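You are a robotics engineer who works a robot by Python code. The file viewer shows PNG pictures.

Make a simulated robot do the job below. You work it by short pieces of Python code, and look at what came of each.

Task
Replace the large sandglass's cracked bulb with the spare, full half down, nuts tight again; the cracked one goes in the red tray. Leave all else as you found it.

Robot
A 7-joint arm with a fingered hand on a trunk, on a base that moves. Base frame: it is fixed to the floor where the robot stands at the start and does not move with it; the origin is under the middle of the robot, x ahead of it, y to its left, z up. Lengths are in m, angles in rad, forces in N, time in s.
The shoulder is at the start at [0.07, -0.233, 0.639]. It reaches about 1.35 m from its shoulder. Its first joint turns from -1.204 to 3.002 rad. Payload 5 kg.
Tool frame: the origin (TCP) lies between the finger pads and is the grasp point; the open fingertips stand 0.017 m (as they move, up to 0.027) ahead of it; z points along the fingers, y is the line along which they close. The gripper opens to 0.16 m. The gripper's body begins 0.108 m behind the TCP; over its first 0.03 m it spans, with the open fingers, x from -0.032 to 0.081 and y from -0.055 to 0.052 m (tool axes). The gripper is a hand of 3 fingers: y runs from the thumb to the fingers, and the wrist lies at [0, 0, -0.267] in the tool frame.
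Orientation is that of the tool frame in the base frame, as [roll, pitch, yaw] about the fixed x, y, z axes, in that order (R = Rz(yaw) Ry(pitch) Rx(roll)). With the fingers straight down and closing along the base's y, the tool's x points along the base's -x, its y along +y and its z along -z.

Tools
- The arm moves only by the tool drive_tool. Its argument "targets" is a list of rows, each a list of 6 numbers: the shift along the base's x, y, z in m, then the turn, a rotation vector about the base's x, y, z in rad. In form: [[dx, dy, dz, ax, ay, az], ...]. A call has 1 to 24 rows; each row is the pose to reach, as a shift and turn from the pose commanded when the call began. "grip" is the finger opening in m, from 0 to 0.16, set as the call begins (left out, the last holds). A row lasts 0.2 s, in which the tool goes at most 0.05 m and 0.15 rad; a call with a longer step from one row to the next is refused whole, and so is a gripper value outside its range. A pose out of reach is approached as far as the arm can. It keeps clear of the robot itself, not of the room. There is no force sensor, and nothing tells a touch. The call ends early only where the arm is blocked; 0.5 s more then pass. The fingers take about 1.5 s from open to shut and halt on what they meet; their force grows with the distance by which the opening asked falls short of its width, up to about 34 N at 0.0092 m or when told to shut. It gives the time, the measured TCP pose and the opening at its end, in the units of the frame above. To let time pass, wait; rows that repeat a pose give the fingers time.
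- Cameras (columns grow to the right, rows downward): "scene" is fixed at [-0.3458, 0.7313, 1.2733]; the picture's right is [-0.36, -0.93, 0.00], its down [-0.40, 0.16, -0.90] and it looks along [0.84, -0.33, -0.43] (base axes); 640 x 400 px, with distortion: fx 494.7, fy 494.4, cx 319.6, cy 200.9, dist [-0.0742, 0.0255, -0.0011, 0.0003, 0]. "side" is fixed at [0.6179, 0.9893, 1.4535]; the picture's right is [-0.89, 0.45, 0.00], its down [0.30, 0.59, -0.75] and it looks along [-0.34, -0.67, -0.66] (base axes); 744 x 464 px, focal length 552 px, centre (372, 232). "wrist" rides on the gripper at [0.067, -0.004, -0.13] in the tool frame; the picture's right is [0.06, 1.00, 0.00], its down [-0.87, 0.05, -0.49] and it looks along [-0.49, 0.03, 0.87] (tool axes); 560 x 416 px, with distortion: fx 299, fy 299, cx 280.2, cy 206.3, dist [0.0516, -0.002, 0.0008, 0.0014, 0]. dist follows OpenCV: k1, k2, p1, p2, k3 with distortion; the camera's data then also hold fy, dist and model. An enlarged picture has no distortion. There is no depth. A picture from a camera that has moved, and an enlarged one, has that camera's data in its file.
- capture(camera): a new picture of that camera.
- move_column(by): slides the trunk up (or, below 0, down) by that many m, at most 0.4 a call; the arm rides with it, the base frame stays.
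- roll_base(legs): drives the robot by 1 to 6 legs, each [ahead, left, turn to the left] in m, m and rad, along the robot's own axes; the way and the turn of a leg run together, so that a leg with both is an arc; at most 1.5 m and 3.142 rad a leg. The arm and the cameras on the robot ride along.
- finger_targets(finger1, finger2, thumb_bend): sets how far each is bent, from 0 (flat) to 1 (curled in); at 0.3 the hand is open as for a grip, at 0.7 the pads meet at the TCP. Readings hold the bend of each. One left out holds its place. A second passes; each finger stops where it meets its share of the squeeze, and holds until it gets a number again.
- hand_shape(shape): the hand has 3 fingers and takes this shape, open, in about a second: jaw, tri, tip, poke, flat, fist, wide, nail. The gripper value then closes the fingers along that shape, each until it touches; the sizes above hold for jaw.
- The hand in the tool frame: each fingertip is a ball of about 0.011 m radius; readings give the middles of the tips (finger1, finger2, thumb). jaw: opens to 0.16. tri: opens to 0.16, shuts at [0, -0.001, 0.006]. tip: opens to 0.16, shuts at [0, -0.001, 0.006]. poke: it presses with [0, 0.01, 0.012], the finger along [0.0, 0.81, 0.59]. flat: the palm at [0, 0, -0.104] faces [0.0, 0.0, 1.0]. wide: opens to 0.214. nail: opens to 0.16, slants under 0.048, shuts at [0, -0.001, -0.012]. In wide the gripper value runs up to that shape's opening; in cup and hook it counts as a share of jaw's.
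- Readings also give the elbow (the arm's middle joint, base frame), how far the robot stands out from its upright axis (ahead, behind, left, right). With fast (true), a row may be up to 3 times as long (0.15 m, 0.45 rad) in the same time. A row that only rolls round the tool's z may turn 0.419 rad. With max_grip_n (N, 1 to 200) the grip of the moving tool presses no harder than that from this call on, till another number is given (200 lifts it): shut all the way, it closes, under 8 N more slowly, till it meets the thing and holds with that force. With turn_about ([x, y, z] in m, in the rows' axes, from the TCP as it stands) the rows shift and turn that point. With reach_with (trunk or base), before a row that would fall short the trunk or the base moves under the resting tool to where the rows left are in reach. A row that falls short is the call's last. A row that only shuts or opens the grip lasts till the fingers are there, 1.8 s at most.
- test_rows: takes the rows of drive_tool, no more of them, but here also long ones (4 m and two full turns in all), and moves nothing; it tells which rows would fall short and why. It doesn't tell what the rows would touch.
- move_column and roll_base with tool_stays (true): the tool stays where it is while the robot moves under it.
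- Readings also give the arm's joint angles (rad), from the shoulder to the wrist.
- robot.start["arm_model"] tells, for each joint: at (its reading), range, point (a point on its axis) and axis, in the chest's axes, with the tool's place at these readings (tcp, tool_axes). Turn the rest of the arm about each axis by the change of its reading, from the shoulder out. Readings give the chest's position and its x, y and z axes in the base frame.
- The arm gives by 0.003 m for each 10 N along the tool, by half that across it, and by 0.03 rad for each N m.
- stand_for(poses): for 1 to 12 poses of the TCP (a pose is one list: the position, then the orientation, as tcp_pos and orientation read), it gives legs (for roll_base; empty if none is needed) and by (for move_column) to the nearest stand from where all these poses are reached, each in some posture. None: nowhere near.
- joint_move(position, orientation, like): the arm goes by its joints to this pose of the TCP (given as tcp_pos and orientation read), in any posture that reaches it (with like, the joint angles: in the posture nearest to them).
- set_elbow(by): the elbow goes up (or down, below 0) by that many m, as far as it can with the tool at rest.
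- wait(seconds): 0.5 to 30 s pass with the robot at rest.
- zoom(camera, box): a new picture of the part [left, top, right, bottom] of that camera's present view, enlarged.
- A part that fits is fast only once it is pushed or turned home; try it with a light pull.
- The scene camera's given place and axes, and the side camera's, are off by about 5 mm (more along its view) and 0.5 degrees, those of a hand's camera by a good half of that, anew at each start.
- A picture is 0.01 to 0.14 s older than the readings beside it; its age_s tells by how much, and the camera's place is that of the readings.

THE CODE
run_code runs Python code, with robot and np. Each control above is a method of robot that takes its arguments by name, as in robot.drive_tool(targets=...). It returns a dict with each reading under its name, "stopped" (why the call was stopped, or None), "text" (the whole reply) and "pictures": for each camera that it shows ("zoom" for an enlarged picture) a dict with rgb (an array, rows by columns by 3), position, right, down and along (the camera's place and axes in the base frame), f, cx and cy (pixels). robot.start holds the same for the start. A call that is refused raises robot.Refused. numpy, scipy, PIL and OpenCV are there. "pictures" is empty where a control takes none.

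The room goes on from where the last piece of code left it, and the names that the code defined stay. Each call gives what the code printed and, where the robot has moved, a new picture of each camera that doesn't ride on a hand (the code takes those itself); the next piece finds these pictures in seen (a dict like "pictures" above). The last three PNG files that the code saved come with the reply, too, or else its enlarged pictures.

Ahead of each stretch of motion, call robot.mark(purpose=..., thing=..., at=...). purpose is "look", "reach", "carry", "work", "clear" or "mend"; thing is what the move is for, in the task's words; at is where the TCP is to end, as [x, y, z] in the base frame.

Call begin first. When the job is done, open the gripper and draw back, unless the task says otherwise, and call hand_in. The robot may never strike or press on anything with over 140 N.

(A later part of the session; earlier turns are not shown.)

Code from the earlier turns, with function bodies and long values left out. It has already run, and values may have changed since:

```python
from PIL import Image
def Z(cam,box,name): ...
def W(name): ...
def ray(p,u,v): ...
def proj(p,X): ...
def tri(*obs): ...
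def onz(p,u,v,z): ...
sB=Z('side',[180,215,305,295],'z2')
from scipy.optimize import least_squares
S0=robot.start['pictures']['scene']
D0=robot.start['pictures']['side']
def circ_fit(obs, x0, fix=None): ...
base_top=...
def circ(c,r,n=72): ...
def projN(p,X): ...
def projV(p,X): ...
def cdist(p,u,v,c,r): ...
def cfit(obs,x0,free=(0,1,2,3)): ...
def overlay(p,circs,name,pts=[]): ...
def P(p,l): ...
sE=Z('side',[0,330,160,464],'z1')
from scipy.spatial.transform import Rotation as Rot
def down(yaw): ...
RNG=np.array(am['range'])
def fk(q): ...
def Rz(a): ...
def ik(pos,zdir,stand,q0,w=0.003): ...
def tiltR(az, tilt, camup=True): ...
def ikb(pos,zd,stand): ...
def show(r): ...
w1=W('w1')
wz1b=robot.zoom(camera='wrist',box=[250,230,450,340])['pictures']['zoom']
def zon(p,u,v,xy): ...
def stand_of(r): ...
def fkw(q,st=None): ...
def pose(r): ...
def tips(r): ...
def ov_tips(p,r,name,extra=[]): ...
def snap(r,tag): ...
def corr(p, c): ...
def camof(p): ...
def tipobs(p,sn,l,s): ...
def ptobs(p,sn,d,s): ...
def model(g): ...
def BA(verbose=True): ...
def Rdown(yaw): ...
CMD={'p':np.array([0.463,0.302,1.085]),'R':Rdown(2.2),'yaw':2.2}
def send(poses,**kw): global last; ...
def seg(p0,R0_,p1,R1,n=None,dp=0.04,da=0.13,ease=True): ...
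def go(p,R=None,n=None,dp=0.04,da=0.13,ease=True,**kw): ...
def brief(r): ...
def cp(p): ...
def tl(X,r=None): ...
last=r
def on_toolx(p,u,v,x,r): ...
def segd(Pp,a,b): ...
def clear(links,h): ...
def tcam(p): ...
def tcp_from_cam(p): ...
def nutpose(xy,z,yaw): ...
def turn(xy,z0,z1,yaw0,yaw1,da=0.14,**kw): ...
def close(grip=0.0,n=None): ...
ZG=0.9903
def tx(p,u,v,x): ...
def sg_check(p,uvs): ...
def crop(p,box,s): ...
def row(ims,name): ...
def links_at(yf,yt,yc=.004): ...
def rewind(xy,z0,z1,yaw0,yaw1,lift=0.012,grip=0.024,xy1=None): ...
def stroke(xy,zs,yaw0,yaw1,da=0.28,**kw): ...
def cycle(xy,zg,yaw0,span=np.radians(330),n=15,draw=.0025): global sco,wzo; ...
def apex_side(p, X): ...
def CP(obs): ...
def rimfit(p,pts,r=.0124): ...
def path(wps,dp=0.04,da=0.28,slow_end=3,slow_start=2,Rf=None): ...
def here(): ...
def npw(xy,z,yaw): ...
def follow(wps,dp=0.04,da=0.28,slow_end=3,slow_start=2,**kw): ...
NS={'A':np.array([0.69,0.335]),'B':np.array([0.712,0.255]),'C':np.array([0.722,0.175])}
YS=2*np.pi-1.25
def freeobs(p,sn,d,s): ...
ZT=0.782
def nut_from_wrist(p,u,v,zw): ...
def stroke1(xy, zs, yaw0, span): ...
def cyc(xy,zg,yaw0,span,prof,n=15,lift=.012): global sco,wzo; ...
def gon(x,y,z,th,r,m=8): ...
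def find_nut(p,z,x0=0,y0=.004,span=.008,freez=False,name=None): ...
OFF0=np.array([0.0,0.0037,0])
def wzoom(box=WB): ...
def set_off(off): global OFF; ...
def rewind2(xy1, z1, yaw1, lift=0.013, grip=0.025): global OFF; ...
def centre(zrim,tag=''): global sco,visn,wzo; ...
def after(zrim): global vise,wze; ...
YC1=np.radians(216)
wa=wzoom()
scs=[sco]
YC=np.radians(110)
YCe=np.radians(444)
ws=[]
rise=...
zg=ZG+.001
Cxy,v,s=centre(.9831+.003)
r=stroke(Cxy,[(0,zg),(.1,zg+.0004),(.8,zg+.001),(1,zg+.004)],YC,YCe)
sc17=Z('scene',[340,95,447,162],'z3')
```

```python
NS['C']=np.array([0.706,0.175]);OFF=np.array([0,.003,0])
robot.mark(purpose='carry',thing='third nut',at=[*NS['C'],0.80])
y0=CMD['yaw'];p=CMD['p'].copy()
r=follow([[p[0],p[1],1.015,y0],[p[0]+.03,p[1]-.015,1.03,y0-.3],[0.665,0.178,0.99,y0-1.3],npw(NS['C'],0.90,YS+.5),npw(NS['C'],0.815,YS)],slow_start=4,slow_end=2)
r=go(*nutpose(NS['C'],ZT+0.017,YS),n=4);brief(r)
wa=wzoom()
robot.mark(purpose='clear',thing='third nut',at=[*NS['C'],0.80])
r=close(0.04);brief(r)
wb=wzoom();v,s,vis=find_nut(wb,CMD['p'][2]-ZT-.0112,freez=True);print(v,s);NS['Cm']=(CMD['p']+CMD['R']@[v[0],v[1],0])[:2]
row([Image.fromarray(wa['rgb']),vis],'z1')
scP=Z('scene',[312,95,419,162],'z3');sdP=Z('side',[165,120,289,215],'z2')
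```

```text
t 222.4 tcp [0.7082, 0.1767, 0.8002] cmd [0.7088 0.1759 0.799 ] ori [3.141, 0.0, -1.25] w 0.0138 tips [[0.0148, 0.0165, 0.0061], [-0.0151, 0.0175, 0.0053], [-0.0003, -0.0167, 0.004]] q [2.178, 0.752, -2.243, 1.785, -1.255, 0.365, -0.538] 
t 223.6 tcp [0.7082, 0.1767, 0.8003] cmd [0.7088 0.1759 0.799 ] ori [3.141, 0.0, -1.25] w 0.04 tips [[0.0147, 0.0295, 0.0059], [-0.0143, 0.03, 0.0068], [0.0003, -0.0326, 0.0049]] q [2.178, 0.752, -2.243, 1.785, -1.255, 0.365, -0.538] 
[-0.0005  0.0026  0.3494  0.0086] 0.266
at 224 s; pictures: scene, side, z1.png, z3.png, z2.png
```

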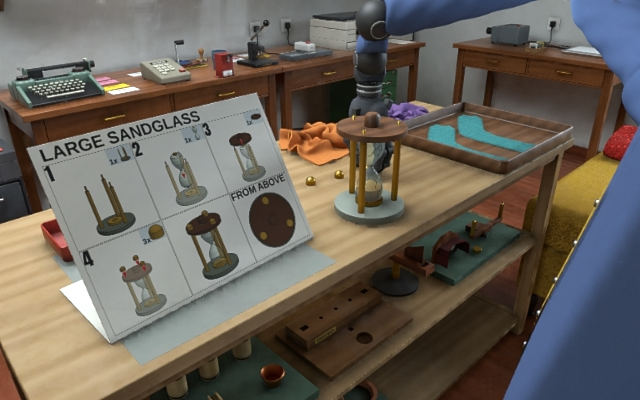

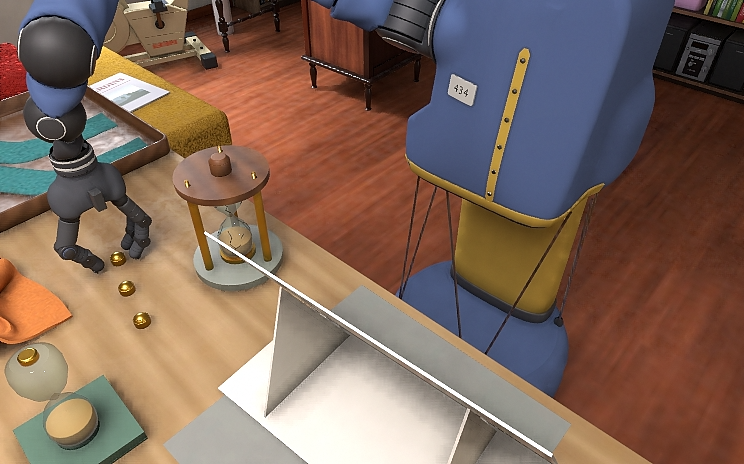

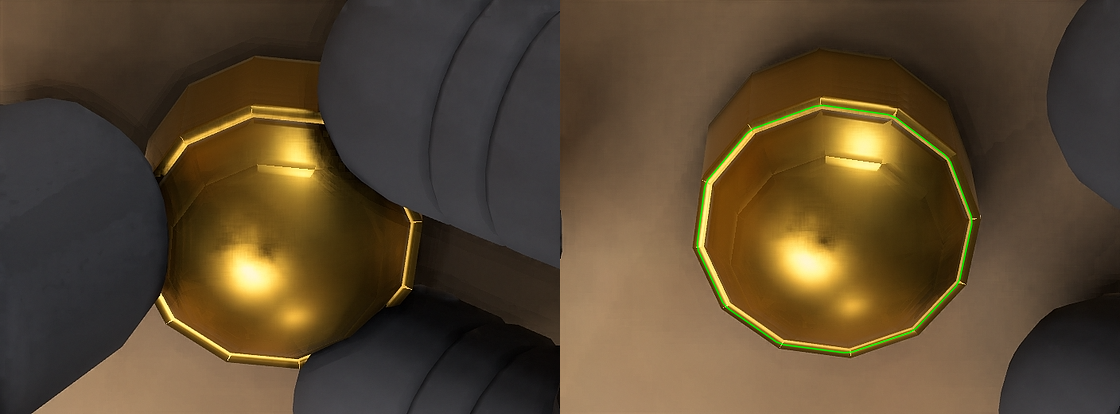

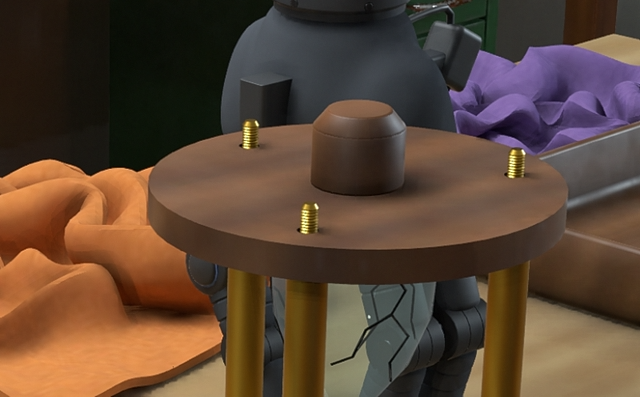

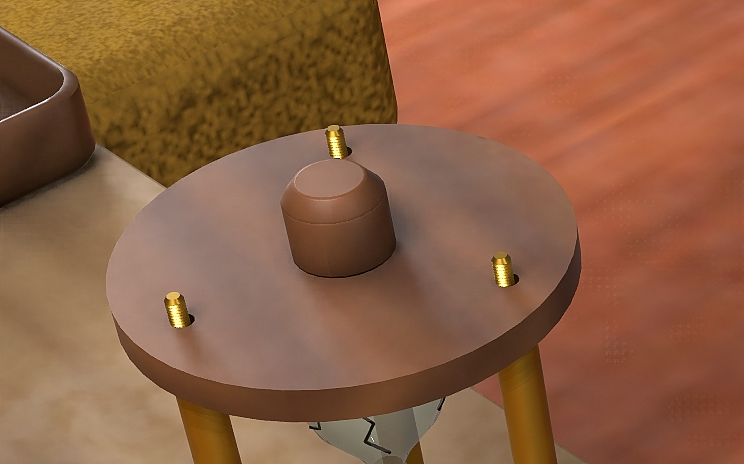

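```python
Xk,e=tri((cp(sdP),329,179),(cp(scP),358,109));print(Xk,e)
for nm,a,b in (('A',(501,255),(309,205)),('B',(174,296),(250,121)),('C',(333,128),(516,151))): print(nm,tri((cp(sdP),*a),(cp(scP),*b)))
Kxy=Xk[:2]+[0,.0015];OFF=np.array([0,.0027,0]);YK=np.radians(316)
robot.mark(purpose='reach',thing='top plate, by its knob',at=[*Kxy,.991])
p=CMD['p'].copy()
r=follow([[p[0],p[1],0.83,YS],[p[0]-.01,p[1]+.005,0.94,YS+.1],[0.63,0.215,1.035,YS+.3],npw(Kxy+[.02,-.008],1.045,YK-.02),npw(Kxy,1.028,YK)]);brief(r);r19=r
wz19=Z('wrist',[170,90,400,280],'z1');print(tcp_from_cam(wz19)[0])
```

```text
[0.5135 0.266  0.9978] [0.0, 0.0]
A (array([0.4733, 0.3038, 0.9803]), [0.0003, 0.0003])
B (array([0.5676, 0.2807, 0.9806]), [0.0, 0.0])
C (array([0.5006, 0.21  , 0.9804]), [0.0002, 0.0002])
t 227.0 tcp [0.5145, 0.2695, 1.028] cmd [0.5154 0.2694 1.028 ] ori [3.14, 0.002, -0.768] w 0.0402 tips [[0.0147, 0.0295, 0.0059], [-0.0143, 0.03, 0.0068], [0.0003, -0.0326, 0.0049]] q [2.56, 0.592, -2.145, 2.019, -1.278, 0.726, -0.665] 
[0.5133 0.2696 1.0286]
at 227 s; pictures: scene, side, z1.png
```

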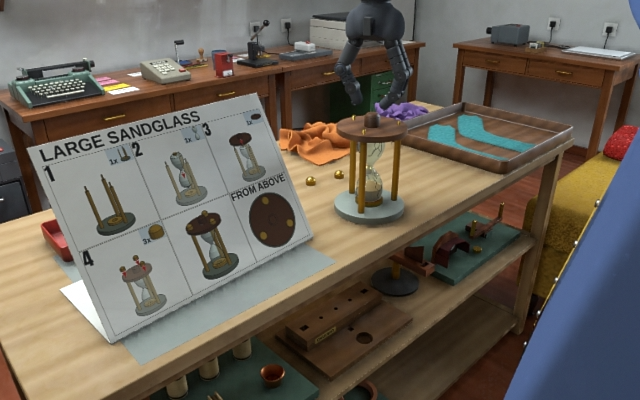

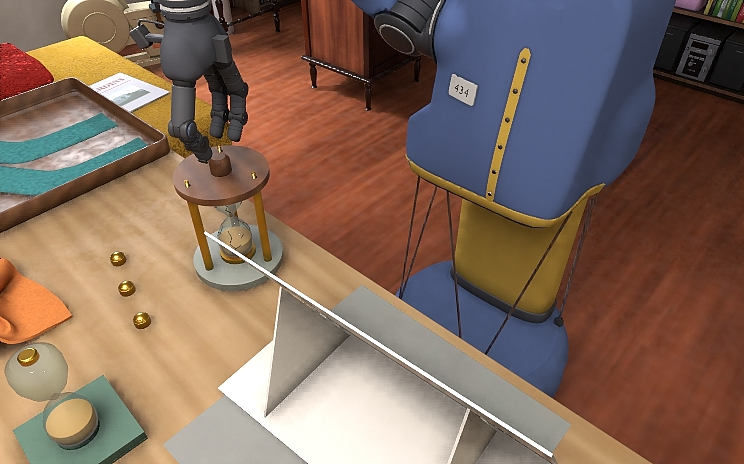

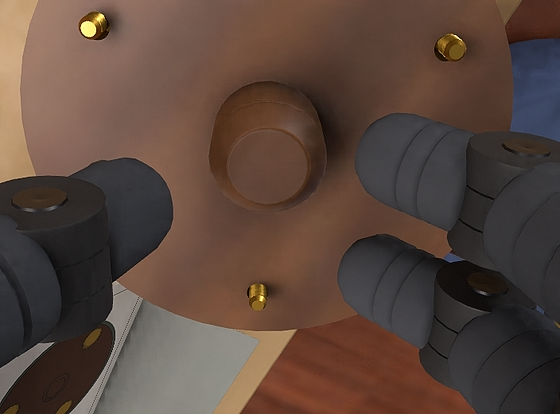

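```python
freeobs(wz19,'s19',{'sB':(89,29),'sC':(457,50),'sA':(257,304),'K2':(268,166)},1)
freeobs(sdP,None,{'sA':(501,255.5),'sB':(174,296),'sC':(333,128),'K2':(329,179)},1)
freeobs(scP,None,{'sA':(309,205),'sB':(250,121),'sC':(516,151),'K2':(358,109)},1.2)
CS,G,NO,FR=BA();print(NO['s19'])
print([np.linalg.norm(FR[a]-FR[b])/np.sqrt(3) for a,b in(('sA','sB'),('sB','sC'),('sA','sC'))])
Kt=onz(tcam(wz19),268,166,1.028-.9977);print(Kt,CMD['p']+CMD['R']@Kt)
```

```text
chi2 41.494076584892255 n 106
{'scene': array([ 0.0081, -0.0013, -0.0019, -0.0059,  0.0049,  0.0049]), 'side': array([-0.0007, -0.0017, -0.0038,  0.0002, -0.0013, -0.0034]), 'wrist': array([ 0.001 , -0.0002, -0.0003, -0.0026,  0.0052, -0.0011])}
g [0.5082 0.2657 2.3919 0.9833 0.0562 0.0145] sd [0.0004 0.0004 0.0029 0.0007 0.0002 0.0003]
{'A': array([0.467 , 0.304 , 0.9833]), 'B': array([0.5619, 0.2822, 0.9833]), 'C': array([0.4956, 0.2109, 0.9833]), 'K': array([0.5082, 0.2657, 0.9978])}
{'K2': array([0.5136, 0.2665, 0.9979]), 'blockB': array([0.7171, 0.536 , 0.7816]), 'blockT': array([0.717 , 0.5362, 0.7992]), 'paper': array([0.7013, 0.5533, 0.7812]), 'sA': array([0.4734, 0.3047, 0.9807]), 'sB': array([0.5676, 0.2817, 0.981 ]), 'sC': array([0.5008, 0.2111, 0.9807]), 'white': array([0.6161, 0.504 , 0.784 ])}
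[-0.7 -0.2  0.3  1.2  0.5 -0.9  0.  -0.1 -1.7  0.6  1.4 -0.1 -0.7  0.1
 -0.3 -0.   0.3 -0.8  0.7 -0.  -0.5 -0.5 -0.8  0.3 -1.1 -0.2 -1.5  0.
  0.6 -0.3 -0.1 -0.3 -0.6  0.6  0.2 -0.6  0.1 -0.4 -0.  -1.  -0.   1.1
  0.4  1.4  0.4  0.3  0.1  0.5 -0.7 -0.3  0.4 -0.5  0.5 -0.   0.3 -0.2
  0.2  1.1 -0.9 -0.6  0.5  0.1  0.   0.   0.2  0.  -0.5 -0.1 -0.4  0.1
 -0.   0.  -0.1  0.   0.4 -0.1 -0.3 -0.3  0.4 -0.8  0.3  0.9  0.2 -0.1
  0.4  0.   0.4 -0.3 -0.4  0.1  0.3  0.4  0.  -0.   0.   0.6 -0.1 -0.2
 -0.3 -0.7 -0.3 -0.1 -0.2 -0.5  0.5  0.4]
[ 0.0007 -0.0002 -0.0001  0.0003  0.0009  0.0002  0.      0.      0.    ]
[np.float64(0.055990346382786674), np.float64(0.05615892085403413), np.float64(0.05635000105235744)]
[0.0023 0.0012 0.0303] [0.5162 0.267  0.9977]
at 227 s; pictures: none, as the robot has not moved
```

```python
Kxy=np.array([0.5150,0.2668]);ZK=0.991
r=go(*nutpose(Kxy,ZK,YK),n=5);brief(r)
wa=wzoom([170,90,400,300])
r=close(0.0,20);brief(r);rK=r
PB=[140,110,430,325]
wK=Z('wrist',PB,'z1');sdK=Z('side',[165,120,289,215],'z2');scK=Z('scene',[312,95,419,162],'z3');print(tcp_from_cam(wK)[0])
CMDK=dict(CMD)
```

```text
t 228.4 tcp [0.5169, 0.268, 0.9915] cmd [0.5169 0.2687 0.991 ] ori [3.14, 0.002, -0.768] w 0.0402 tips [[0.0147, 0.0295, 0.0059], [-0.0143, 0.03, 0.0068], [0.0003, -0.0326, 0.0049]] q [2.519, 0.604, -2.157, 2.054, -1.241, 0.668, -0.63] 
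t 229.7 tcp [0.5169, 0.2681, 0.9915] cmd [0.5169 0.2687 0.991 ] ori [3.14, 0.002, -0.768] w 0.0231 tips [[0.015, 0.0194, 0.0058], [-0.0144, 0.0213, 0.0062], [0.0006, -0.0232, 0.0044]] q [2.519, 0.604, -2.157, 2.054, -1.241, 0.668, -0.632] 
[0.5168 0.2694 0.9907]
at 230 s; pictures: scene, side, z1.png, z2.png, z3.png
```

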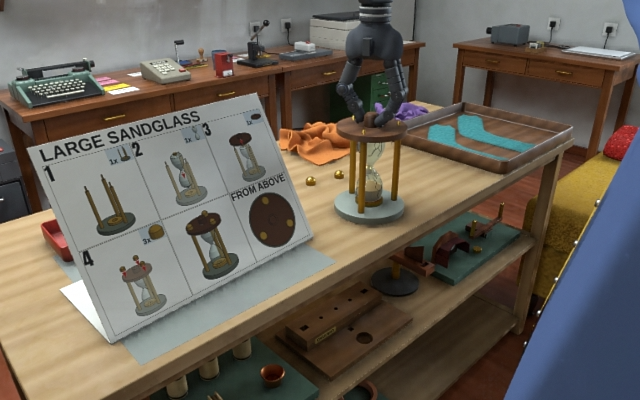

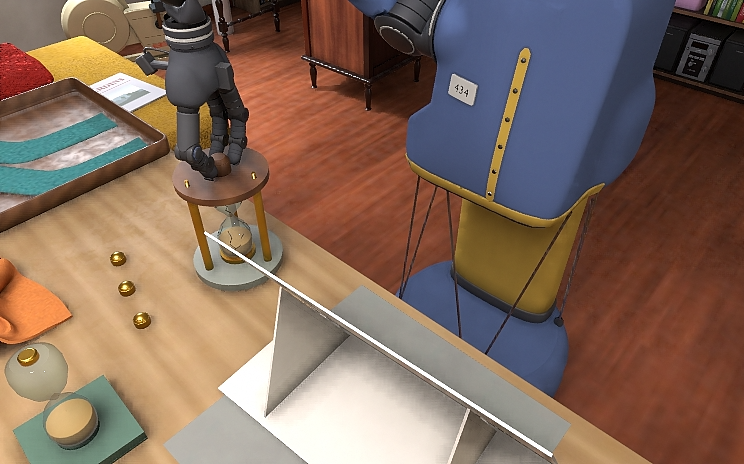

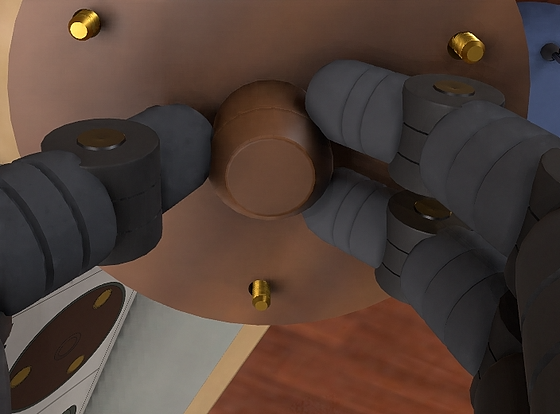

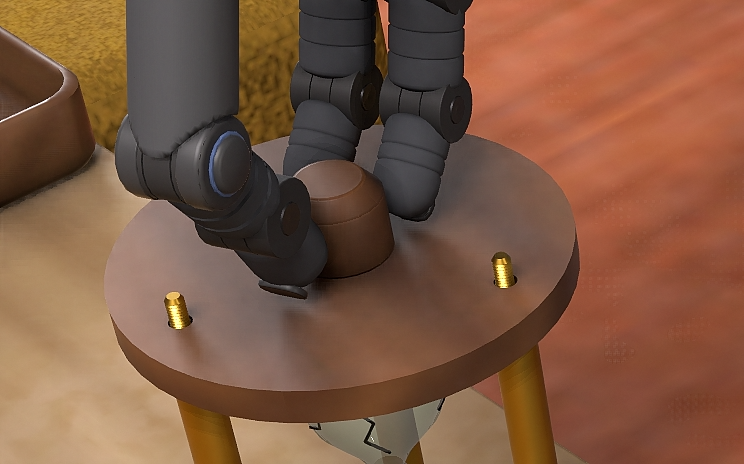

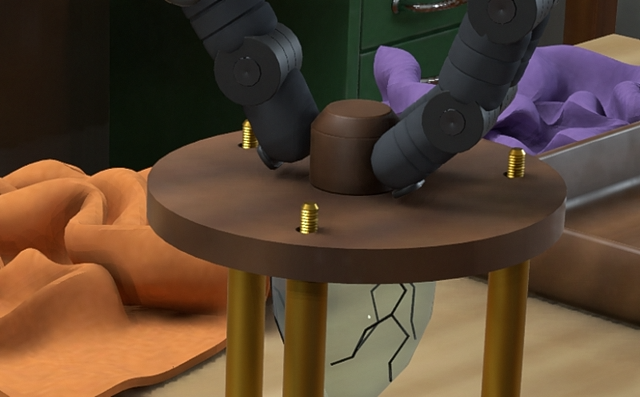

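```python
PL=np.array([0.615,0.045])
robot.mark(purpose='carry',thing='top plate',at=[*PL,0.815])
p=CMD['p'].copy()
r=send([(p+[0,0,d],CMD['R']) for d in (.002,.005,.009,.014,.02,.026,.032,.037,.04)]);brief(r);rL=r
wL=Z('wrist',PB,'z1');sdL=Z('side',[165,110,289,205],'z2');scL=Z('scene',[312,85,419,152],'z3');print(tcp_from_cam(wL)[0])
```

```text
t 231.8 tcp [0.518, 0.2698, 1.0303] cmd [0.5169 0.2687 1.031 ] ori [3.14, 0.002, -0.768] w 0.0222 tips [[0.0147, 0.0189, 0.0056], [-0.0153, 0.0212, 0.0075], [0.0006, -0.0232, 0.0044]] q [2.557, 0.592, -2.142, 2.012, -1.286, 0.726, -0.674] 
[0.5161 0.2684 1.0298]
at 232 s; pictures: scene, side, z1.png, z2.png, z3.png
```

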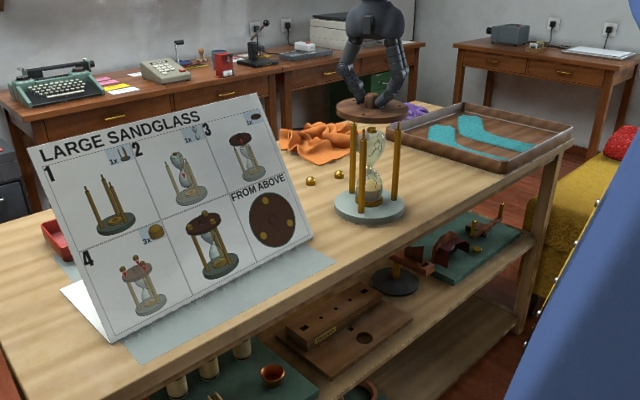

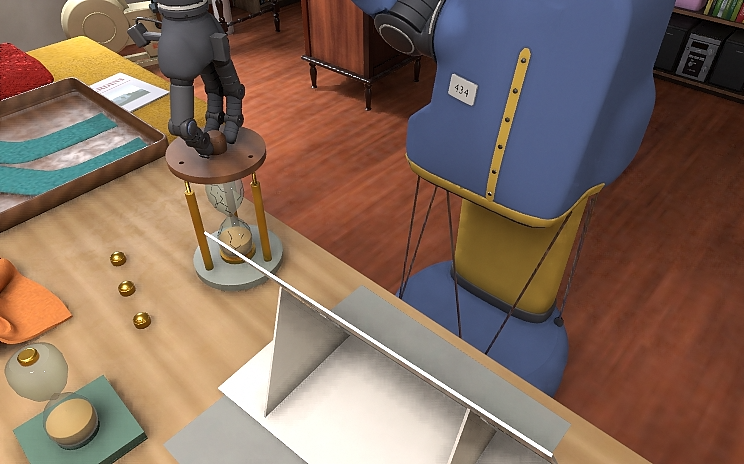

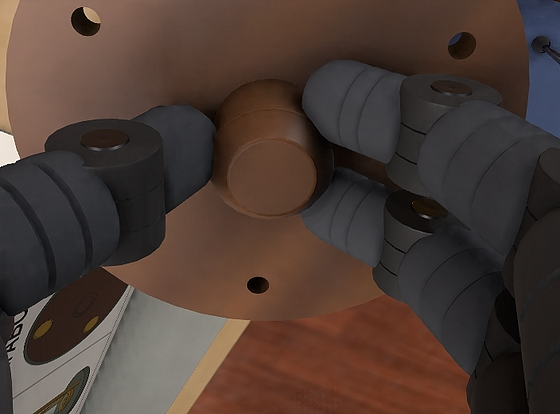

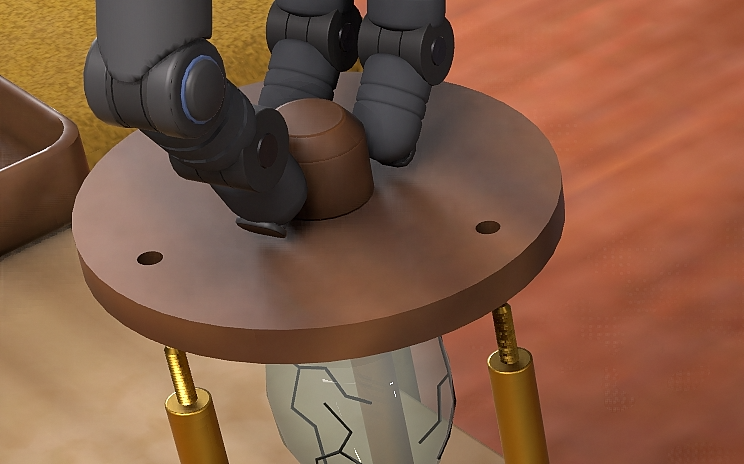

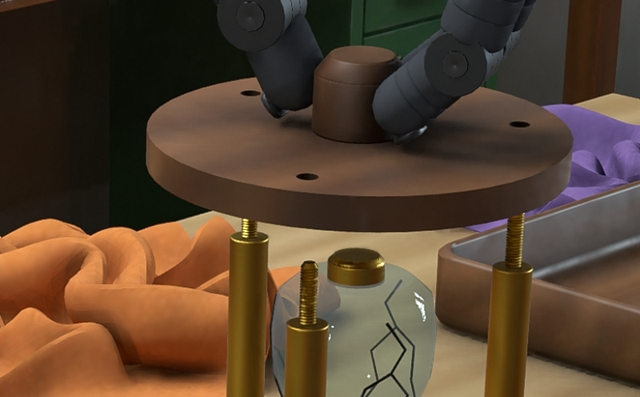

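```python
p=CMD['p'].copy();ZP=0.8125
r=follow([[p[0]+.012,p[1]-.03,1.04,YK],[0.595,0.095,1.02,YK],npw(PL+[-.003,.008],0.92,YK),npw(PL,0.826,YK)],dp=.035,slow_start=3,slow_end=2)
r=go(*nutpose(PL,ZP,YK),n=4);brief(r);rP=r
wP=Z('wrist',PB,'z1');print(tcp_from_cam(wP)[0])
sb1=Z('scene',[312,110,419,177],'z2');sb2=Z('side',[170,150,294,245],'z3')
```

```text
t 236.0 tcp [0.6165, 0.0469, 0.8126] cmd [0.6169 0.0469 0.8125] ori [3.138, 0.002, -0.768] w 0.0222 tips [[0.0147, 0.0189, 0.0056], [-0.0153, 0.0212, 0.0075], [0.0006, -0.0232, 0.0044]] q [2.424, 0.983, -2.417, 2.072, -1.286, 0.333, -1.019] 
[0.6166 0.0471 0.8122]
at 236 s; pictures: scene, side, z1.png, z2.png, z3.png
```

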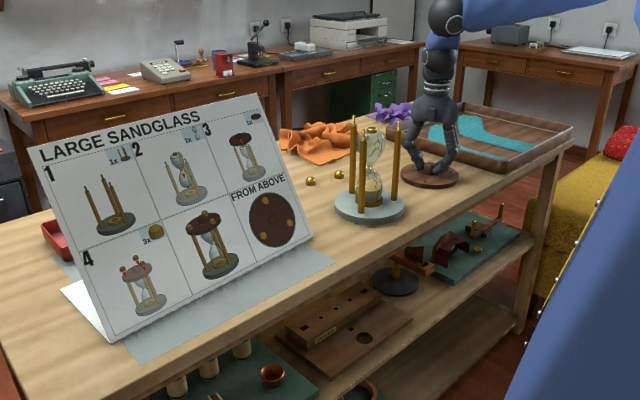

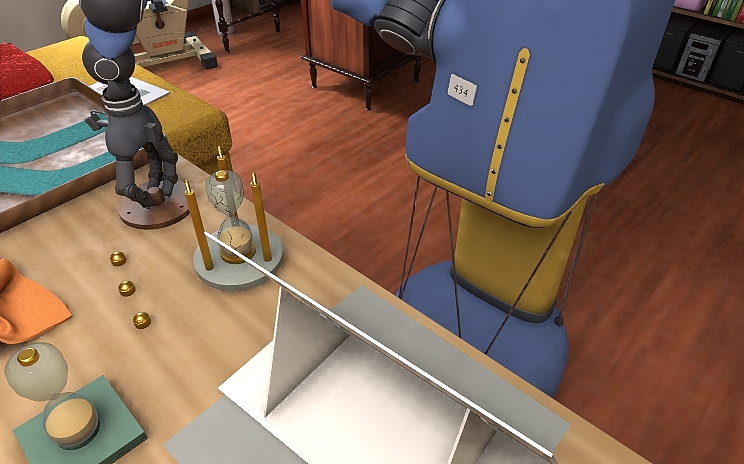

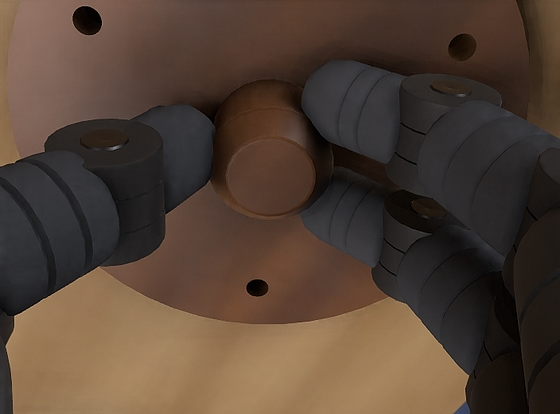

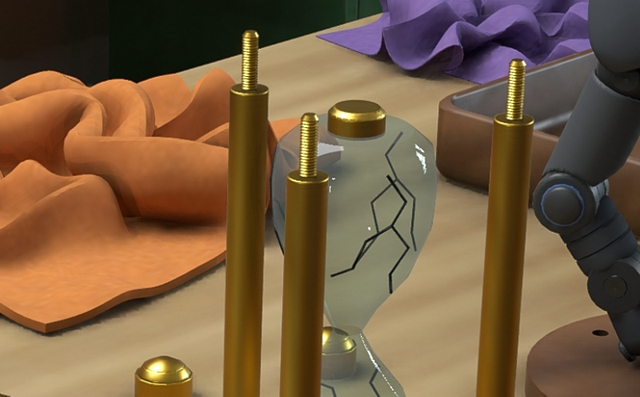

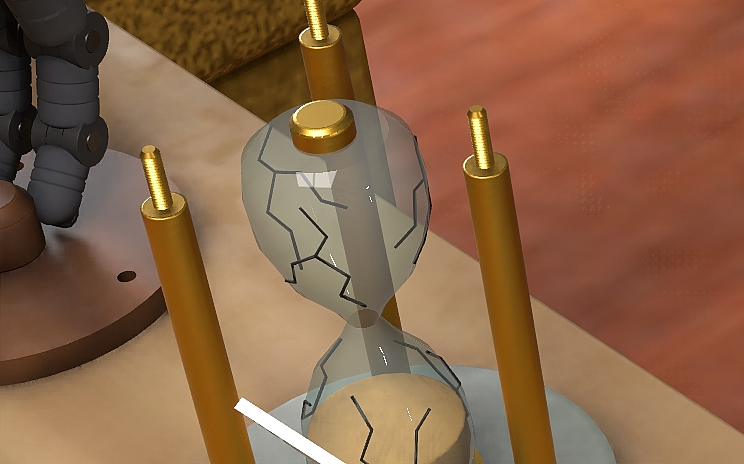

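```python
peg,e=tri((cp(sb1),357,106),(cp(sb2),323,118));print('peg top',peg,e)
neck,e=tri((cp(sb1),344,330),(cp(sb2),363,319));print('neck',neck,e)
for nm,a,b in (('A',(477,109),(310,115)),('B',(150,149),(250,32))): print(nm,tri((cp(sb2),*a),(cp(sb1),*b)))
print('post shoulders',tri((cp(sb2),486,166),(cp(sb1),307,177)),tri((cp(sb2),164,206),(cp(sb1),249,89)),tri((cp(sb2),321,37),(cp(sb1),514,119)))
for u,v in [(385,110),(385,128),(410,127),(428,144),(435,160),(437,180),(436,205),(430,235),(412,265),(385,300),(362,330),(274,160),(271,190),(274,225)]:
    X,rr_=zon(cp(sb1),u,v,peg[:2]);print((u,v),round(X[2],4),round(rr_,4))
print('seat',cfit(P(cp(sB),[(261,203),(275,238),(310,257),(350,261),(410,247),(450,218),(465,180)]),[.5082,.2657,.81,.03],(2,3)))
print('base top',cfit(CP(base_top[:10]),[.5082,.2657,.80,.076],(2,3)))
print('spare peg',tri((cp(sE),96,86),(cp(w1),287,317)), tri((cp(sE),96,86),(cp(w1),287,317))[0])
wq=Z('wrist',[0,0,560,416],'z1') if False else None
Image.fromarray(wz1b['rgb']).resize((1120,828),Image.LANCZOS).save('z1.png')
```

```text
peg top [0.5136 0.2662 0.9668] [0.0009, 0.0009]
neck [0.5146 0.2661 0.8839] [0.0002, 0.0002]
A (array([0.4733, 0.3044, 0.9807]), [0.0001, 0.0001])
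B (array([0.5675, 0.2816, 0.9811]), [0.0, 0.0])
post shoulders (array([0.4735, 0.3045, 0.9593]), [0.0001, 0.0001]) (array([0.5679, 0.2812, 0.9597]), [0.0001, 0.0001]) (array([0.5005, 0.2108, 0.9597]), [0.0004, 0.0004])
(385, 110) 0.9665 0.0101
(385, 128) 0.96 0.0105
(410, 127) 0.9607 0.019
(428, 144) 0.9549 0.0256
(435, 160) 0.9492 0.0283
(437, 180) 0.942 0.0294
(436, 205) 0.9328 0.0296
(430, 235) 0.9216 0.0281
(412, 265) 0.91 0.0224
(385, 300) 0.8963 0.0135
(362, 330) 0.8844 0.0059
(274, 160) 0.9473 0.0276
(271, 190) 0.9362 0.0283
(274, 225) 0.9232 0.0268
seat (array([0.5082, 0.2657, 0.8086, 0.03  ]), array([ 0.1,  0.8,  0.5, -0.1, -0.3, -0.3, -0.7]))
base top (array([0.5082, 0.2657, 0.8001, 0.0761]), array([-0.9, -0.8,  2.4,  0.7, -1. , -1.6, -0.7,  2.6,  3.4,  0.5]))
spare peg (array([0.7919, 0.4927, 0.9519]), [0.0026, 0.0026]) [0.7919 0.4927 0.9519]
at 236 s; pictures: z1.png
```

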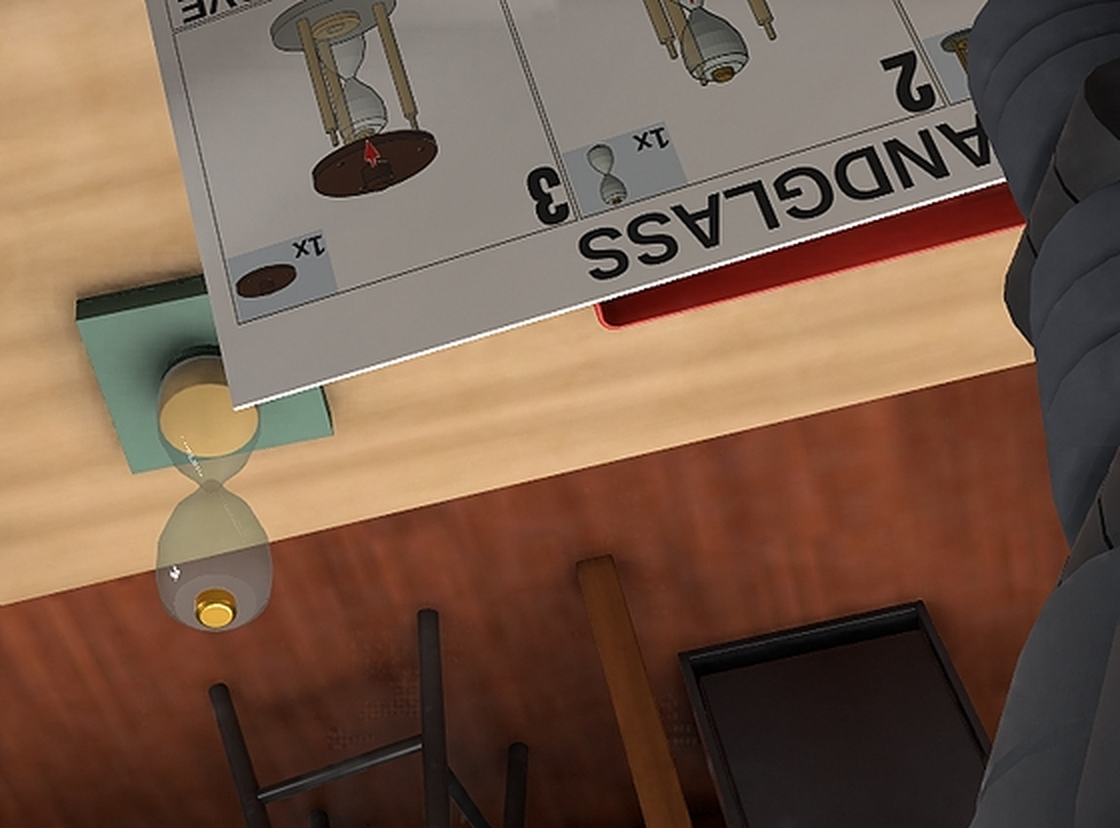

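```python
print('spare peg',tri((cp(sE),96,86),(cp(wz1b),107.7,304)),'neck',tri((cp(sE),190,231),(cp(wz1b),105.5,243)))
zr_=Z('scene',[20,190,130,290],'z2')
for z in (.812,.817,.822,.83):
    print(z,'far edge',[onz(cp(wz1b),u/2,v/2,z) for u,v in [(596,306),(608,329),(800,281),(1024,223)]],'left end',[onz(cp(zr_),u,v,z) for u,v in [(183,135),(263,224),(245,113)]])
print('tray foot',[onz(cp(zr_),u,v,.781) for u,v in [(203,197),(280,285)]])
print('board top',tri((cp(S0),258,93),(cp(D0),205,233),(cp(wz1b),117,204)),[onz(cp(wz1b),u/2,v/2,1.04) for u,v in [(1000,182)]])
ST=stand_of(last);print(ST)
def ik7(pos,R,q0):
    b=ik(pos,R[:,2],ST,np.clip(q0,RNG[:,0]+1e-3,RNG[:,1]-1e-3));q=b[0].copy();_,Rq,_=fkw(q)
    q[6]=np.arctan2(Rq[:,1]@R[:,0],Rq[:,0]@R[:,0]);return q,b[1],b[2]
qs=np.array([1.75,1.25,-1.34,2.39,-1.06,0.06,0])
for nm,pos,az,tl_ in (('grasp',[.514,.266,.933],-103,45),('grasp',[.514,.266,.933],-103,40),('up',[.514,.266,1.12],-103,45),('tray',[.62,.76,.815],-68,45),('tray',[.62,.76,.815],-68,50),('spare',[.791,.494,.92],-103,45),('spare',[.791,.494,.92],-130,45)):
    for cu in (True,False):
        q,e,pts=ik7(pos,tiltR(np.radians(az),np.radians(tl_),cu),qs);print(nm,az,tl_,cu,np.round(q,2),round(e,4),'elbow',pts[3],'wrist',pts[5])
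```

```text
spare peg (array([0.7915, 0.4961, 0.9572]), [0.0009, 0.0009]) neck (array([0.7928, 0.4966, 0.8772]), [0.0, 0.0])
0.812 far edge [array([0.7166, 0.7004, 0.812 ]), array([0.7322, 0.7098, 0.812 ]), array([0.6939, 0.806 , 0.812 ]), array([0.6494, 0.9139, 0.812 ])] left end [array([0.6421, 0.9285, 0.812 ]), array([0.5318, 0.8844, 0.812 ]), array([0.6565, 0.9014, 0.812 ])]
0.817 far edge [array([0.7124, 0.6985, 0.817 ]), array([0.7279, 0.7078, 0.817 ]), array([0.6898, 0.8034, 0.817 ]), array([0.6457, 0.9105, 0.817 ])] left end [array([0.6314, 0.9263, 0.817 ]), array([0.5223, 0.8827, 0.817 ]), array([0.6457, 0.8995, 0.817 ])]
0.822 far edge [array([0.7082, 0.6966, 0.822 ]), array([0.7236, 0.7059, 0.822 ]), array([0.6858, 0.8007, 0.822 ]), array([0.642 , 0.9071, 0.822 ])] left end [array([0.6207, 0.9241, 0.822 ]), array([0.5128, 0.8809, 0.822 ]), array([0.6348, 0.8976, 0.822 ])]
0.83 far edge [array([0.7016, 0.6935, 0.83  ]), array([0.7168, 0.7027, 0.83  ]), array([0.6794, 0.7965, 0.83  ]), array([0.6361, 0.9016, 0.83  ])] left end [array([0.6035, 0.9206, 0.83  ]), array([0.4976, 0.8782, 0.83  ]), array([0.6174, 0.8945, 0.83  ])]
tray foot [array([0.6313, 0.9254, 0.781 ]), array([0.5272, 0.8835, 0.781 ])]
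board top (array([0.5778, 0.4851, 1.0444]), [0.0015, 0.001, 0.0007]) [array([0.4632, 0.7447, 1.04  ])]
(-0.1309, 0.1784, np.float64(0.41107629979029164), 1.0414)
grasp -103 45 True [ 1.73  1.23 -1.34  2.39 -1.03  0.08 -2.78] 0.0 elbow [ 0.4312 -0.3959  1.0844] wrist [0.4717 0.0822 1.1216]
grasp -103 45 False [ 1.73  1.23 -1.34  2.39 -1.03  0.08  0.36] 0.0 elbow [ 0.4312 -0.3959  1.0844] wrist [0.4717 0.0822 1.1216]
grasp -103 40 True [ 1.85  1.18 -1.44  2.37 -1.09  0.12 -2.75] 0.0 elbow [ 0.445  -0.3764  1.1142] wrist [0.4755 0.0989 1.1373]
grasp -103 40 False [ 1.85  1.18 -1.44  2.37 -1.09  0.12  0.4 ] 0.0 elbow [ 0.445  -0.3764  1.1142] wrist [0.4755 0.0989 1.1373]
up -103 45 True [ 2.12  1.14 -1.39  2.24 -1.15  0.37 -2.66] 0.0 elbow [ 0.4288 -0.3723  1.1884] wrist [0.4717 0.0822 1.3086]
up -103 45 False [ 2.12  1.14 -1.39  2.24 -1.15  0.37  0.48] 0.0 elbow [ 0.4288 -0.3723  1.1884] wrist [0.4717 0.0822 1.3086]
tray -68 45 True [ 1.64  0.27 -1.63  1.28 -0.82  0.43  2.8 ] 0.0 elbow [0.5747 0.11   1.079 ] wrist [0.6907 0.5851 1.0035]
tray -68 45 False [ 1.64  0.27 -1.63  1.28 -0.82  0.43 -0.34] 0.0 elbow [0.5747 0.11   1.079 ] wrist [0.6907 0.5851 1.0035]
tray -68 50 True [ 1.58  0.3  -1.57  1.3  -0.78  0.42  2.78] 0.0 elbow [0.5795 0.0915 1.0488] wrist [0.6966 0.5705 0.9864]
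tray -68 50 False [ 1.58  0.3  -1.57  1.3  -0.78  0.42 -0.36] 0.0 elbow [0.5795 0.0915 1.0488] wrist [0.6966 0.5705 0.9864]
spare -103 45 True [ 1.73  0.72 -1.55  1.58 -0.91  0.14 -3.11] 0.0 elbow [ 0.5668 -0.1441  1.1151] wrist [0.7486 0.3102 1.1085]
spare -103 45 False [ 1.73  0.72 -1.55  1.58 -0.91  0.14  0.04] 0.0 elbow [ 0.5668 -0.1441  1.1151] wrist [0.7486 0.3102 1.1085]
spare -130 45 True [ 1.79  0.67 -1.61  1.72 -0.99 -0.25 -2.59] 0.0 elbow [ 0.5675 -0.1222  1.1422] wrist [0.6698 0.3495 1.1086]
spare -130 45 False [ 1.79  0.67 -1.61  1.72 -0.99 -0.25  0.55] 0.0 elbow [ 0.5675 -0.1222  1.1422] wrist [0.6698 0.3495 1.1086]
at 236 s; pictures: z2.png
```

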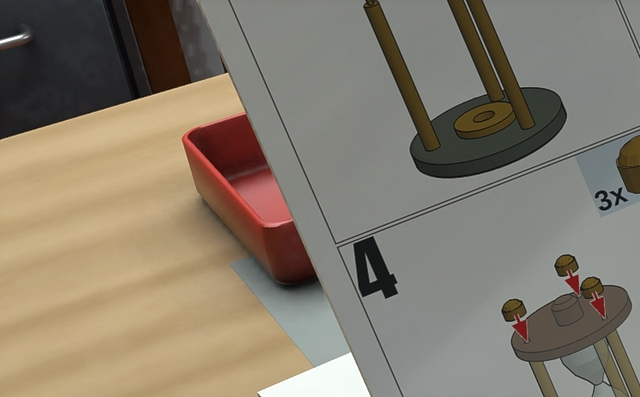

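```python
bt0=np.array([0.578,0.485,1.044]);bt1=np.array([0.405,0.877,1.044]);bf0=np.array([0.444,0.425,0.783]);bf1=bf0+(bt1-bt0)
s_,t_=np.meshgrid(np.linspace(0,1,30),np.linspace(0,1,30));s_=s_.ravel()[:,None];t_=t_.ravel()[:,None]
BOARD=bf0+(bt0-bf0)*s_+(bt1-bt0)*t_
POSTS=np.vstack([np.c_[np.tile(FR[k][:2],(20,1)),np.linspace(.8,.981,20)] for k in('sA','sB','sC')])
SPARE=np.vstack([circ([.7915,.496,z],.029,12) for z in np.linspace(.8,.955,8)])
def arm_clear(q,st=None):
    t,R,pts=fkw(q,st)
    caps=[(pts[1],pts[3],.075),(pts[3],pts[4],.065),(pts[4],pts[5],.055),(pts[5],t-R[:,2]*.13,.05)]
    return {n:round(min(segd(O,a,b)-r for a,b,r in caps),3) for n,O in(('board',BOARD),('posts',POSTS),('spare',SPARE))}
def ik_elb(pos,R,q0,ez,st):
    bx,by,h,cz=st;Rb=Rz(h);p=Rb.T@(np.array(pos)-[bx,by,cz]);zd=Rb.T@R[:,2]
    def f(q6):
        t,Rq,pts,_=fk(np.r_[q6,0]);return np.r_[t-p,.3*(Rq[:,2]-zd),.02*(pts[3][2]+cz-ez)]
    r=least_squares(f,q0[:6],bounds=(RNG[:6,0]+.05,RNG[:6,1]-.05));q=np.r_[r.x,0];_,Rq,pts=fkw(q,st);q[6]=np.arctan2(Rq[:,1]@R[:,0],Rq[:,0]@R[:,0]);return q,np.linalg.norm(r.fun[:6]),pts
for cz in (1.0414,1.25):
  st=(*ST[:3],cz)
  for tl_ in (45,30,20):
    for ez in (cz+.05,cz+.15,cz+.25):
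        q,e,pts=ik_elb([.637,.759,.815],tiltR(np.radians(-68),np.radians(tl_)),np.array([1.8,.1,-1.9,1.2,-.9,.5,0]),ez,st)
        print(cz,tl_,np.round(q,2),round(e,4),'elbow',pts[3],arm_clear(q,st))
  for tl_ in (60,70):
    for ez in (cz,cz+.15):
        q,e,pts=ik_elb([.514,.266,.933],tiltR(np.radians(-103),np.radians(tl_),False),qs,ez,st);print('grasp',tl_,np.round(q,2),round(e,4),pts[3])
```

```text
1.0414 45 [ 1.67  0.26 -1.69  1.24 -0.78  0.48  2.81] 0.0 elbow [0.5729 0.1137 1.0914] {'board': np.float64(0.036), 'posts': np.float64(0.05), 'spare': np.float64(0.05)}
1.0414 45 [ 1.88  0.21 -2.12  1.3  -0.29  0.61 -3.14] 0.0 elbow [0.5506 0.1293 1.1914] {'board': np.float64(0.027), 'posts': np.float64(0.091), 'spare': np.float64(0.051)}
1.0414 45 [ 2.02  0.07 -2.52  1.3   0.22  0.62 -2.78] 0.0 elbow [0.5078 0.1819 1.2615] {'board': np.float64(0.028), 'posts': np.float64(0.117), 'spare': np.float64(0.047)}
1.0414 30 [ 1.65  0.12 -1.53  1.06 -1.21  0.33  2.63] 0.0 elbow [0.5499 0.1905 1.0914] {'board': np.float64(0.03), 'posts': np.float64(0.038), 'spare': np.float64(0.116)}
1.0414 30 [ 1.86  0.11 -1.97  1.17 -0.78  0.6   2.93] 0.0 elbow [0.5324 0.1858 1.1914] {'board': np.float64(0.037), 'posts': np.float64(0.125), 'spare': np.float64(0.117)}
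1.0414 30 [ 2.08 -0.03 -2.52  1.24 -0.04  0.74 -2.83] 0.0 elbow [0.4705 0.231  1.2904] {'board': np.float64(0.033), 'posts': np.float64(0.177), 'spare': np.float64(0.117)}
1.0414 20 [ 1.67 -0.   -1.48  0.9  -1.42  0.22  2.54] 0.0 elbow [0.5219 0.2512 1.0998] {'board': np.float64(0.025), 'posts': np.float64(0.042), 'spare': np.float64(0.162)}
1.0414 20 [ 1.86 -0.   -1.94  1.03 -1.05  0.59  2.79] 0.0 elbow [0.5077 0.2411 1.1914] {'board': np.float64(0.054), 'posts': np.float64(0.124), 'spare': np.float64(0.162)}
1.0414 20 [ 2.09 -0.11 -2.48  1.17 -0.3   0.82 -2.94] 0.0 elbow [0.4488 0.2668 1.2914] {'board': np.float64(0.048), 'posts': np.float64(0.202), 'spare': np.float64(0.162)}
grasp 60 [ 1.49  1.38 -1.26  2.45 -0.69 -0.02  0.2 ] 0.0 [ 0.3716 -0.452   1.0414]
grasp 60 [ 2.57  1.29 -2.52  2.45 -0.38 -0.01  0.21] 0.0 [ 0.3493 -0.4496  1.1723]
grasp 70 [ 1.54  1.46 -1.49  2.46 -0.38 -0.05  0.05] 0.0 [ 0.336  -0.4775  1.0414]
grasp 70 [ 2.46  1.4  -2.52  2.46 -0.21 -0.05  0.06] 0.0001 [ 0.3341 -0.4733  1.1137]
1.25 45 [ 1.71  0.1  -2.37  1.19  0.01  0.53 -3.1 ] 0.0 elbow [0.5513 0.1868 1.3   ] {'board': np.float64(0.038), 'posts': np.float64(0.146), 'spare': np.float64(0.05)}
1.25 45 [ 1.75  0.05 -2.52  1.19  0.18  0.52 -2.96] 0.0 elbow [0.5395 0.2104 1.3213] {'board': np.float64(0.038), 'posts': np.float64(0.153), 'spare': np.float64(0.049)}
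1.25 45 [ 1.75  0.05 -2.52  1.19  0.18  0.52 -2.96] 0.0001 elbow [0.5395 0.2104 1.3213] {'board': np.float64(0.038), 'posts': np.float64(0.153), 'spare': np.float64(0.049)}
1.25 30 [ 1.7   0.05 -2.18  1.13 -0.51  0.52  2.97] 0.0 elbow [0.5383 0.2188 1.3   ] {'board': np.float64(0.063), 'posts': np.float64(0.196), 'spare': np.float64(0.117)}
1.25 30 [ 1.81 -0.05 -2.52  1.16 -0.1   0.58 -2.99] 0.0 elbow [0.5096 0.2589 1.3569] {'board': np.float64(0.057), 'posts': np.float64(0.218), 'spare': np.float64(0.117)}
1.25 30 [ 1.81 -0.05 -2.52  1.16 -0.1   0.58 -2.99] 0.0001 elbow [0.5096 0.2589 1.3569] {'board': np.float64(0.057), 'posts': np.float64(0.218), 'spare': np.float64(0.117)}
1.25 20 [ 1.69 -0.04 -2.14  1.03 -0.76  0.51  2.88] 0.0 elbow [0.5163 0.2632 1.3   ] {'board': np.float64(0.083), 'posts': np.float64(0.224), 'spare': np.float64(0.162)}
1.25 20 [ 1.83 -0.14 -2.52  1.1  -0.3   0.64 -3.03] 0.0 elbow [0.4838 0.298  1.3655] {'board': np.float64(0.072), 'posts': np.float64(0.257), 'spare': np.float64(0.162)}
1.25 20 [ 1.83 -0.14 -2.52  1.1  -0.3   0.64 -3.03] 0.0001 elbow [0.4838 0.2979 1.3655] {'board': np.float64(0.072), 'posts': np.float64(0.257), 'spare': np.float64(0.162)}
grasp 60 [ 1.69  1.34 -2.11  2.37 -0.17 -0.18 -0.22] 0.0 [ 0.3882 -0.4385  1.25  ]
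grasp 60 [ 2.01  1.26 -2.52  2.37 -0.03 -0.18 -0.21] 0.0 [ 0.4078 -0.4176  1.3049]
grasp 70 [ 1.73  1.34 -2.33  2.35  0.15 -0.1  -0.37] 0.0 [ 0.3864 -0.44    1.25  ]
grasp 70 [ 1.88  1.3  -2.52  2.35  0.21 -0.1  -0.36] 0.0 [ 0.399  -0.4286  1.2734]
at 236 s; pictures: none, as the robot has not moved
```

```python
def Rt(a):  # yaw, tilt vector
    return Rot.from_rotvec([-a[2],a[1],0]).as_matrix()@Rdown(a[0])
def ang(psi,az,T): return [np.radians(psi),np.radians(T)*np.cos(np.radians(az)),np.radians(T)*np.sin(np.radians(az))]
CMD['a']=[CMD['yaw'],0,0]
def plan6(wps,dp=.04,da=.14,slow_end=3,slow_start=2): return path([[*CMD['p'],*CMD['a']]]+wps,dp,da,slow_end,slow_start,Rf=Rt)
def test(poses):
    k=max(1,int(np.ceil(len(poses)/24)));ps=poses[::-1][::k][::-1]
    print(robot.test_rows(targets=[[*map(float,p-CMD['p']),*map(float,Rot.from_matrix(R@CMD['R'].T).as_rotvec())] for p,R in ps])['text'])
def run6(wps,dp=.04,da=.14,slow_end=3,slow_start=2,**kw):
    r=send(plan6(wps,dp,da,slow_end,slow_start),fast=True,**kw);CMD['a']=list(wps[-1][3:]);CMD['yaw']=wps[-1][3];return r
AG=ang(260.5,-99.5,60);RG=Rt(AG);print(RG-tiltR(np.radians(-99.5),np.radians(60),False))
BC=np.array([.5142,.2664,.933])
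PG=BC-RG@[0,0,.0068]
dG=np.array([np.cos(np.radians(-99.5)),np.sin(np.radians(-99.5)),0])
p=CMD['p'].copy()
wps=[[p[0],p[1],.85,*CMD['a']],[.585,.085,.915,*ang(295,-99.5,20)],[*(PG+dG*.11+[0.01,0,.012]),*ang(266,-99.5,52)],[*(PG+dG*.045),*AG]]
test(plan6(wps))
```

```text
[[ 0. -0. -0.]
 [-0. -0.  0.]
 [-0. -0.  0.]]
every row is in reach
fingertips at the last pose, as now bent (base frame): [[0.487, 0.217, 0.92], [0.487, 0.233, 0.946], [0.529, 0.216, 0.934]]
at 236 s; pictures: scene, side
```

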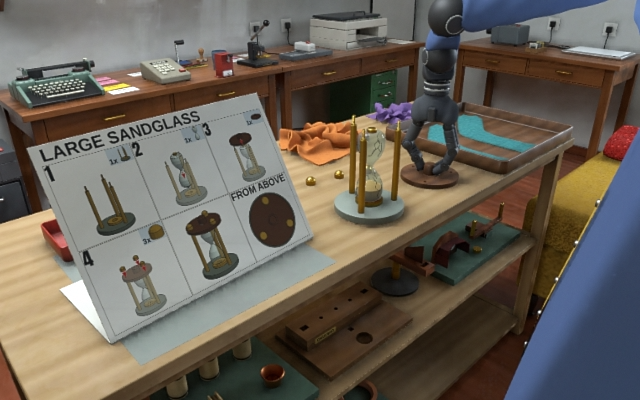

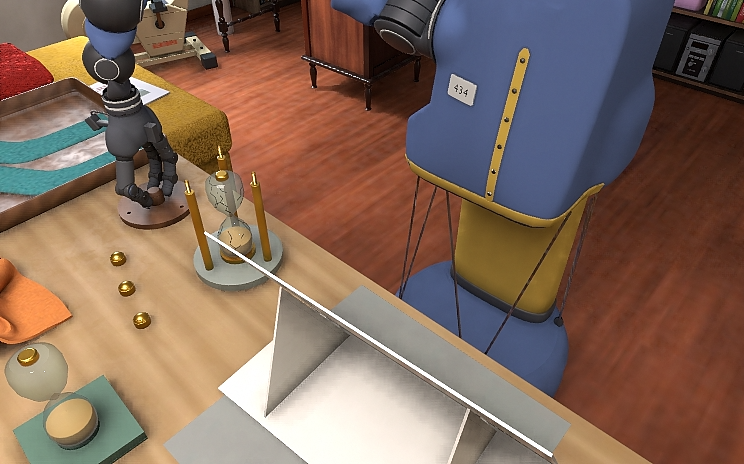

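```python
robot.mark(purpose='reach',thing='cracked bulb',at=list(PG))
ps=[(CMD['p'].copy(),CMD['R'])]*3+plan6(wps)
r=send(ps,fast=True,grip=0.072);CMD['a']=AG;brief(r);print(r['elbow']);r20=r
w20=W('z1');s20=Z('side',[150,120,300,240],'z2');c20=Z('scene',[320,90,460,190],'z3');print(tcp_from_cam(w20)[0])
```

```text
t 241.3 tcp [0.5055, 0.2188, 0.9345] cmd [0.5058 0.2162 0.9364] ori [3.137, 1.046, -1.741] w 0.0715 tips [[0.015, 0.0459, 0.0064], [-0.0152, 0.0466, 0.0059], [-0.0003, -0.0482, 0.0046]] q [2.306, 1.494, -2.119, 2.438, -0.595, 0.147, 0.112] 
[0.3047, -0.4877, 1.0794]
[0.5055 0.2168 0.9362]
at 241 s; pictures: scene, side, z1.png, z2.png, z3.png
```

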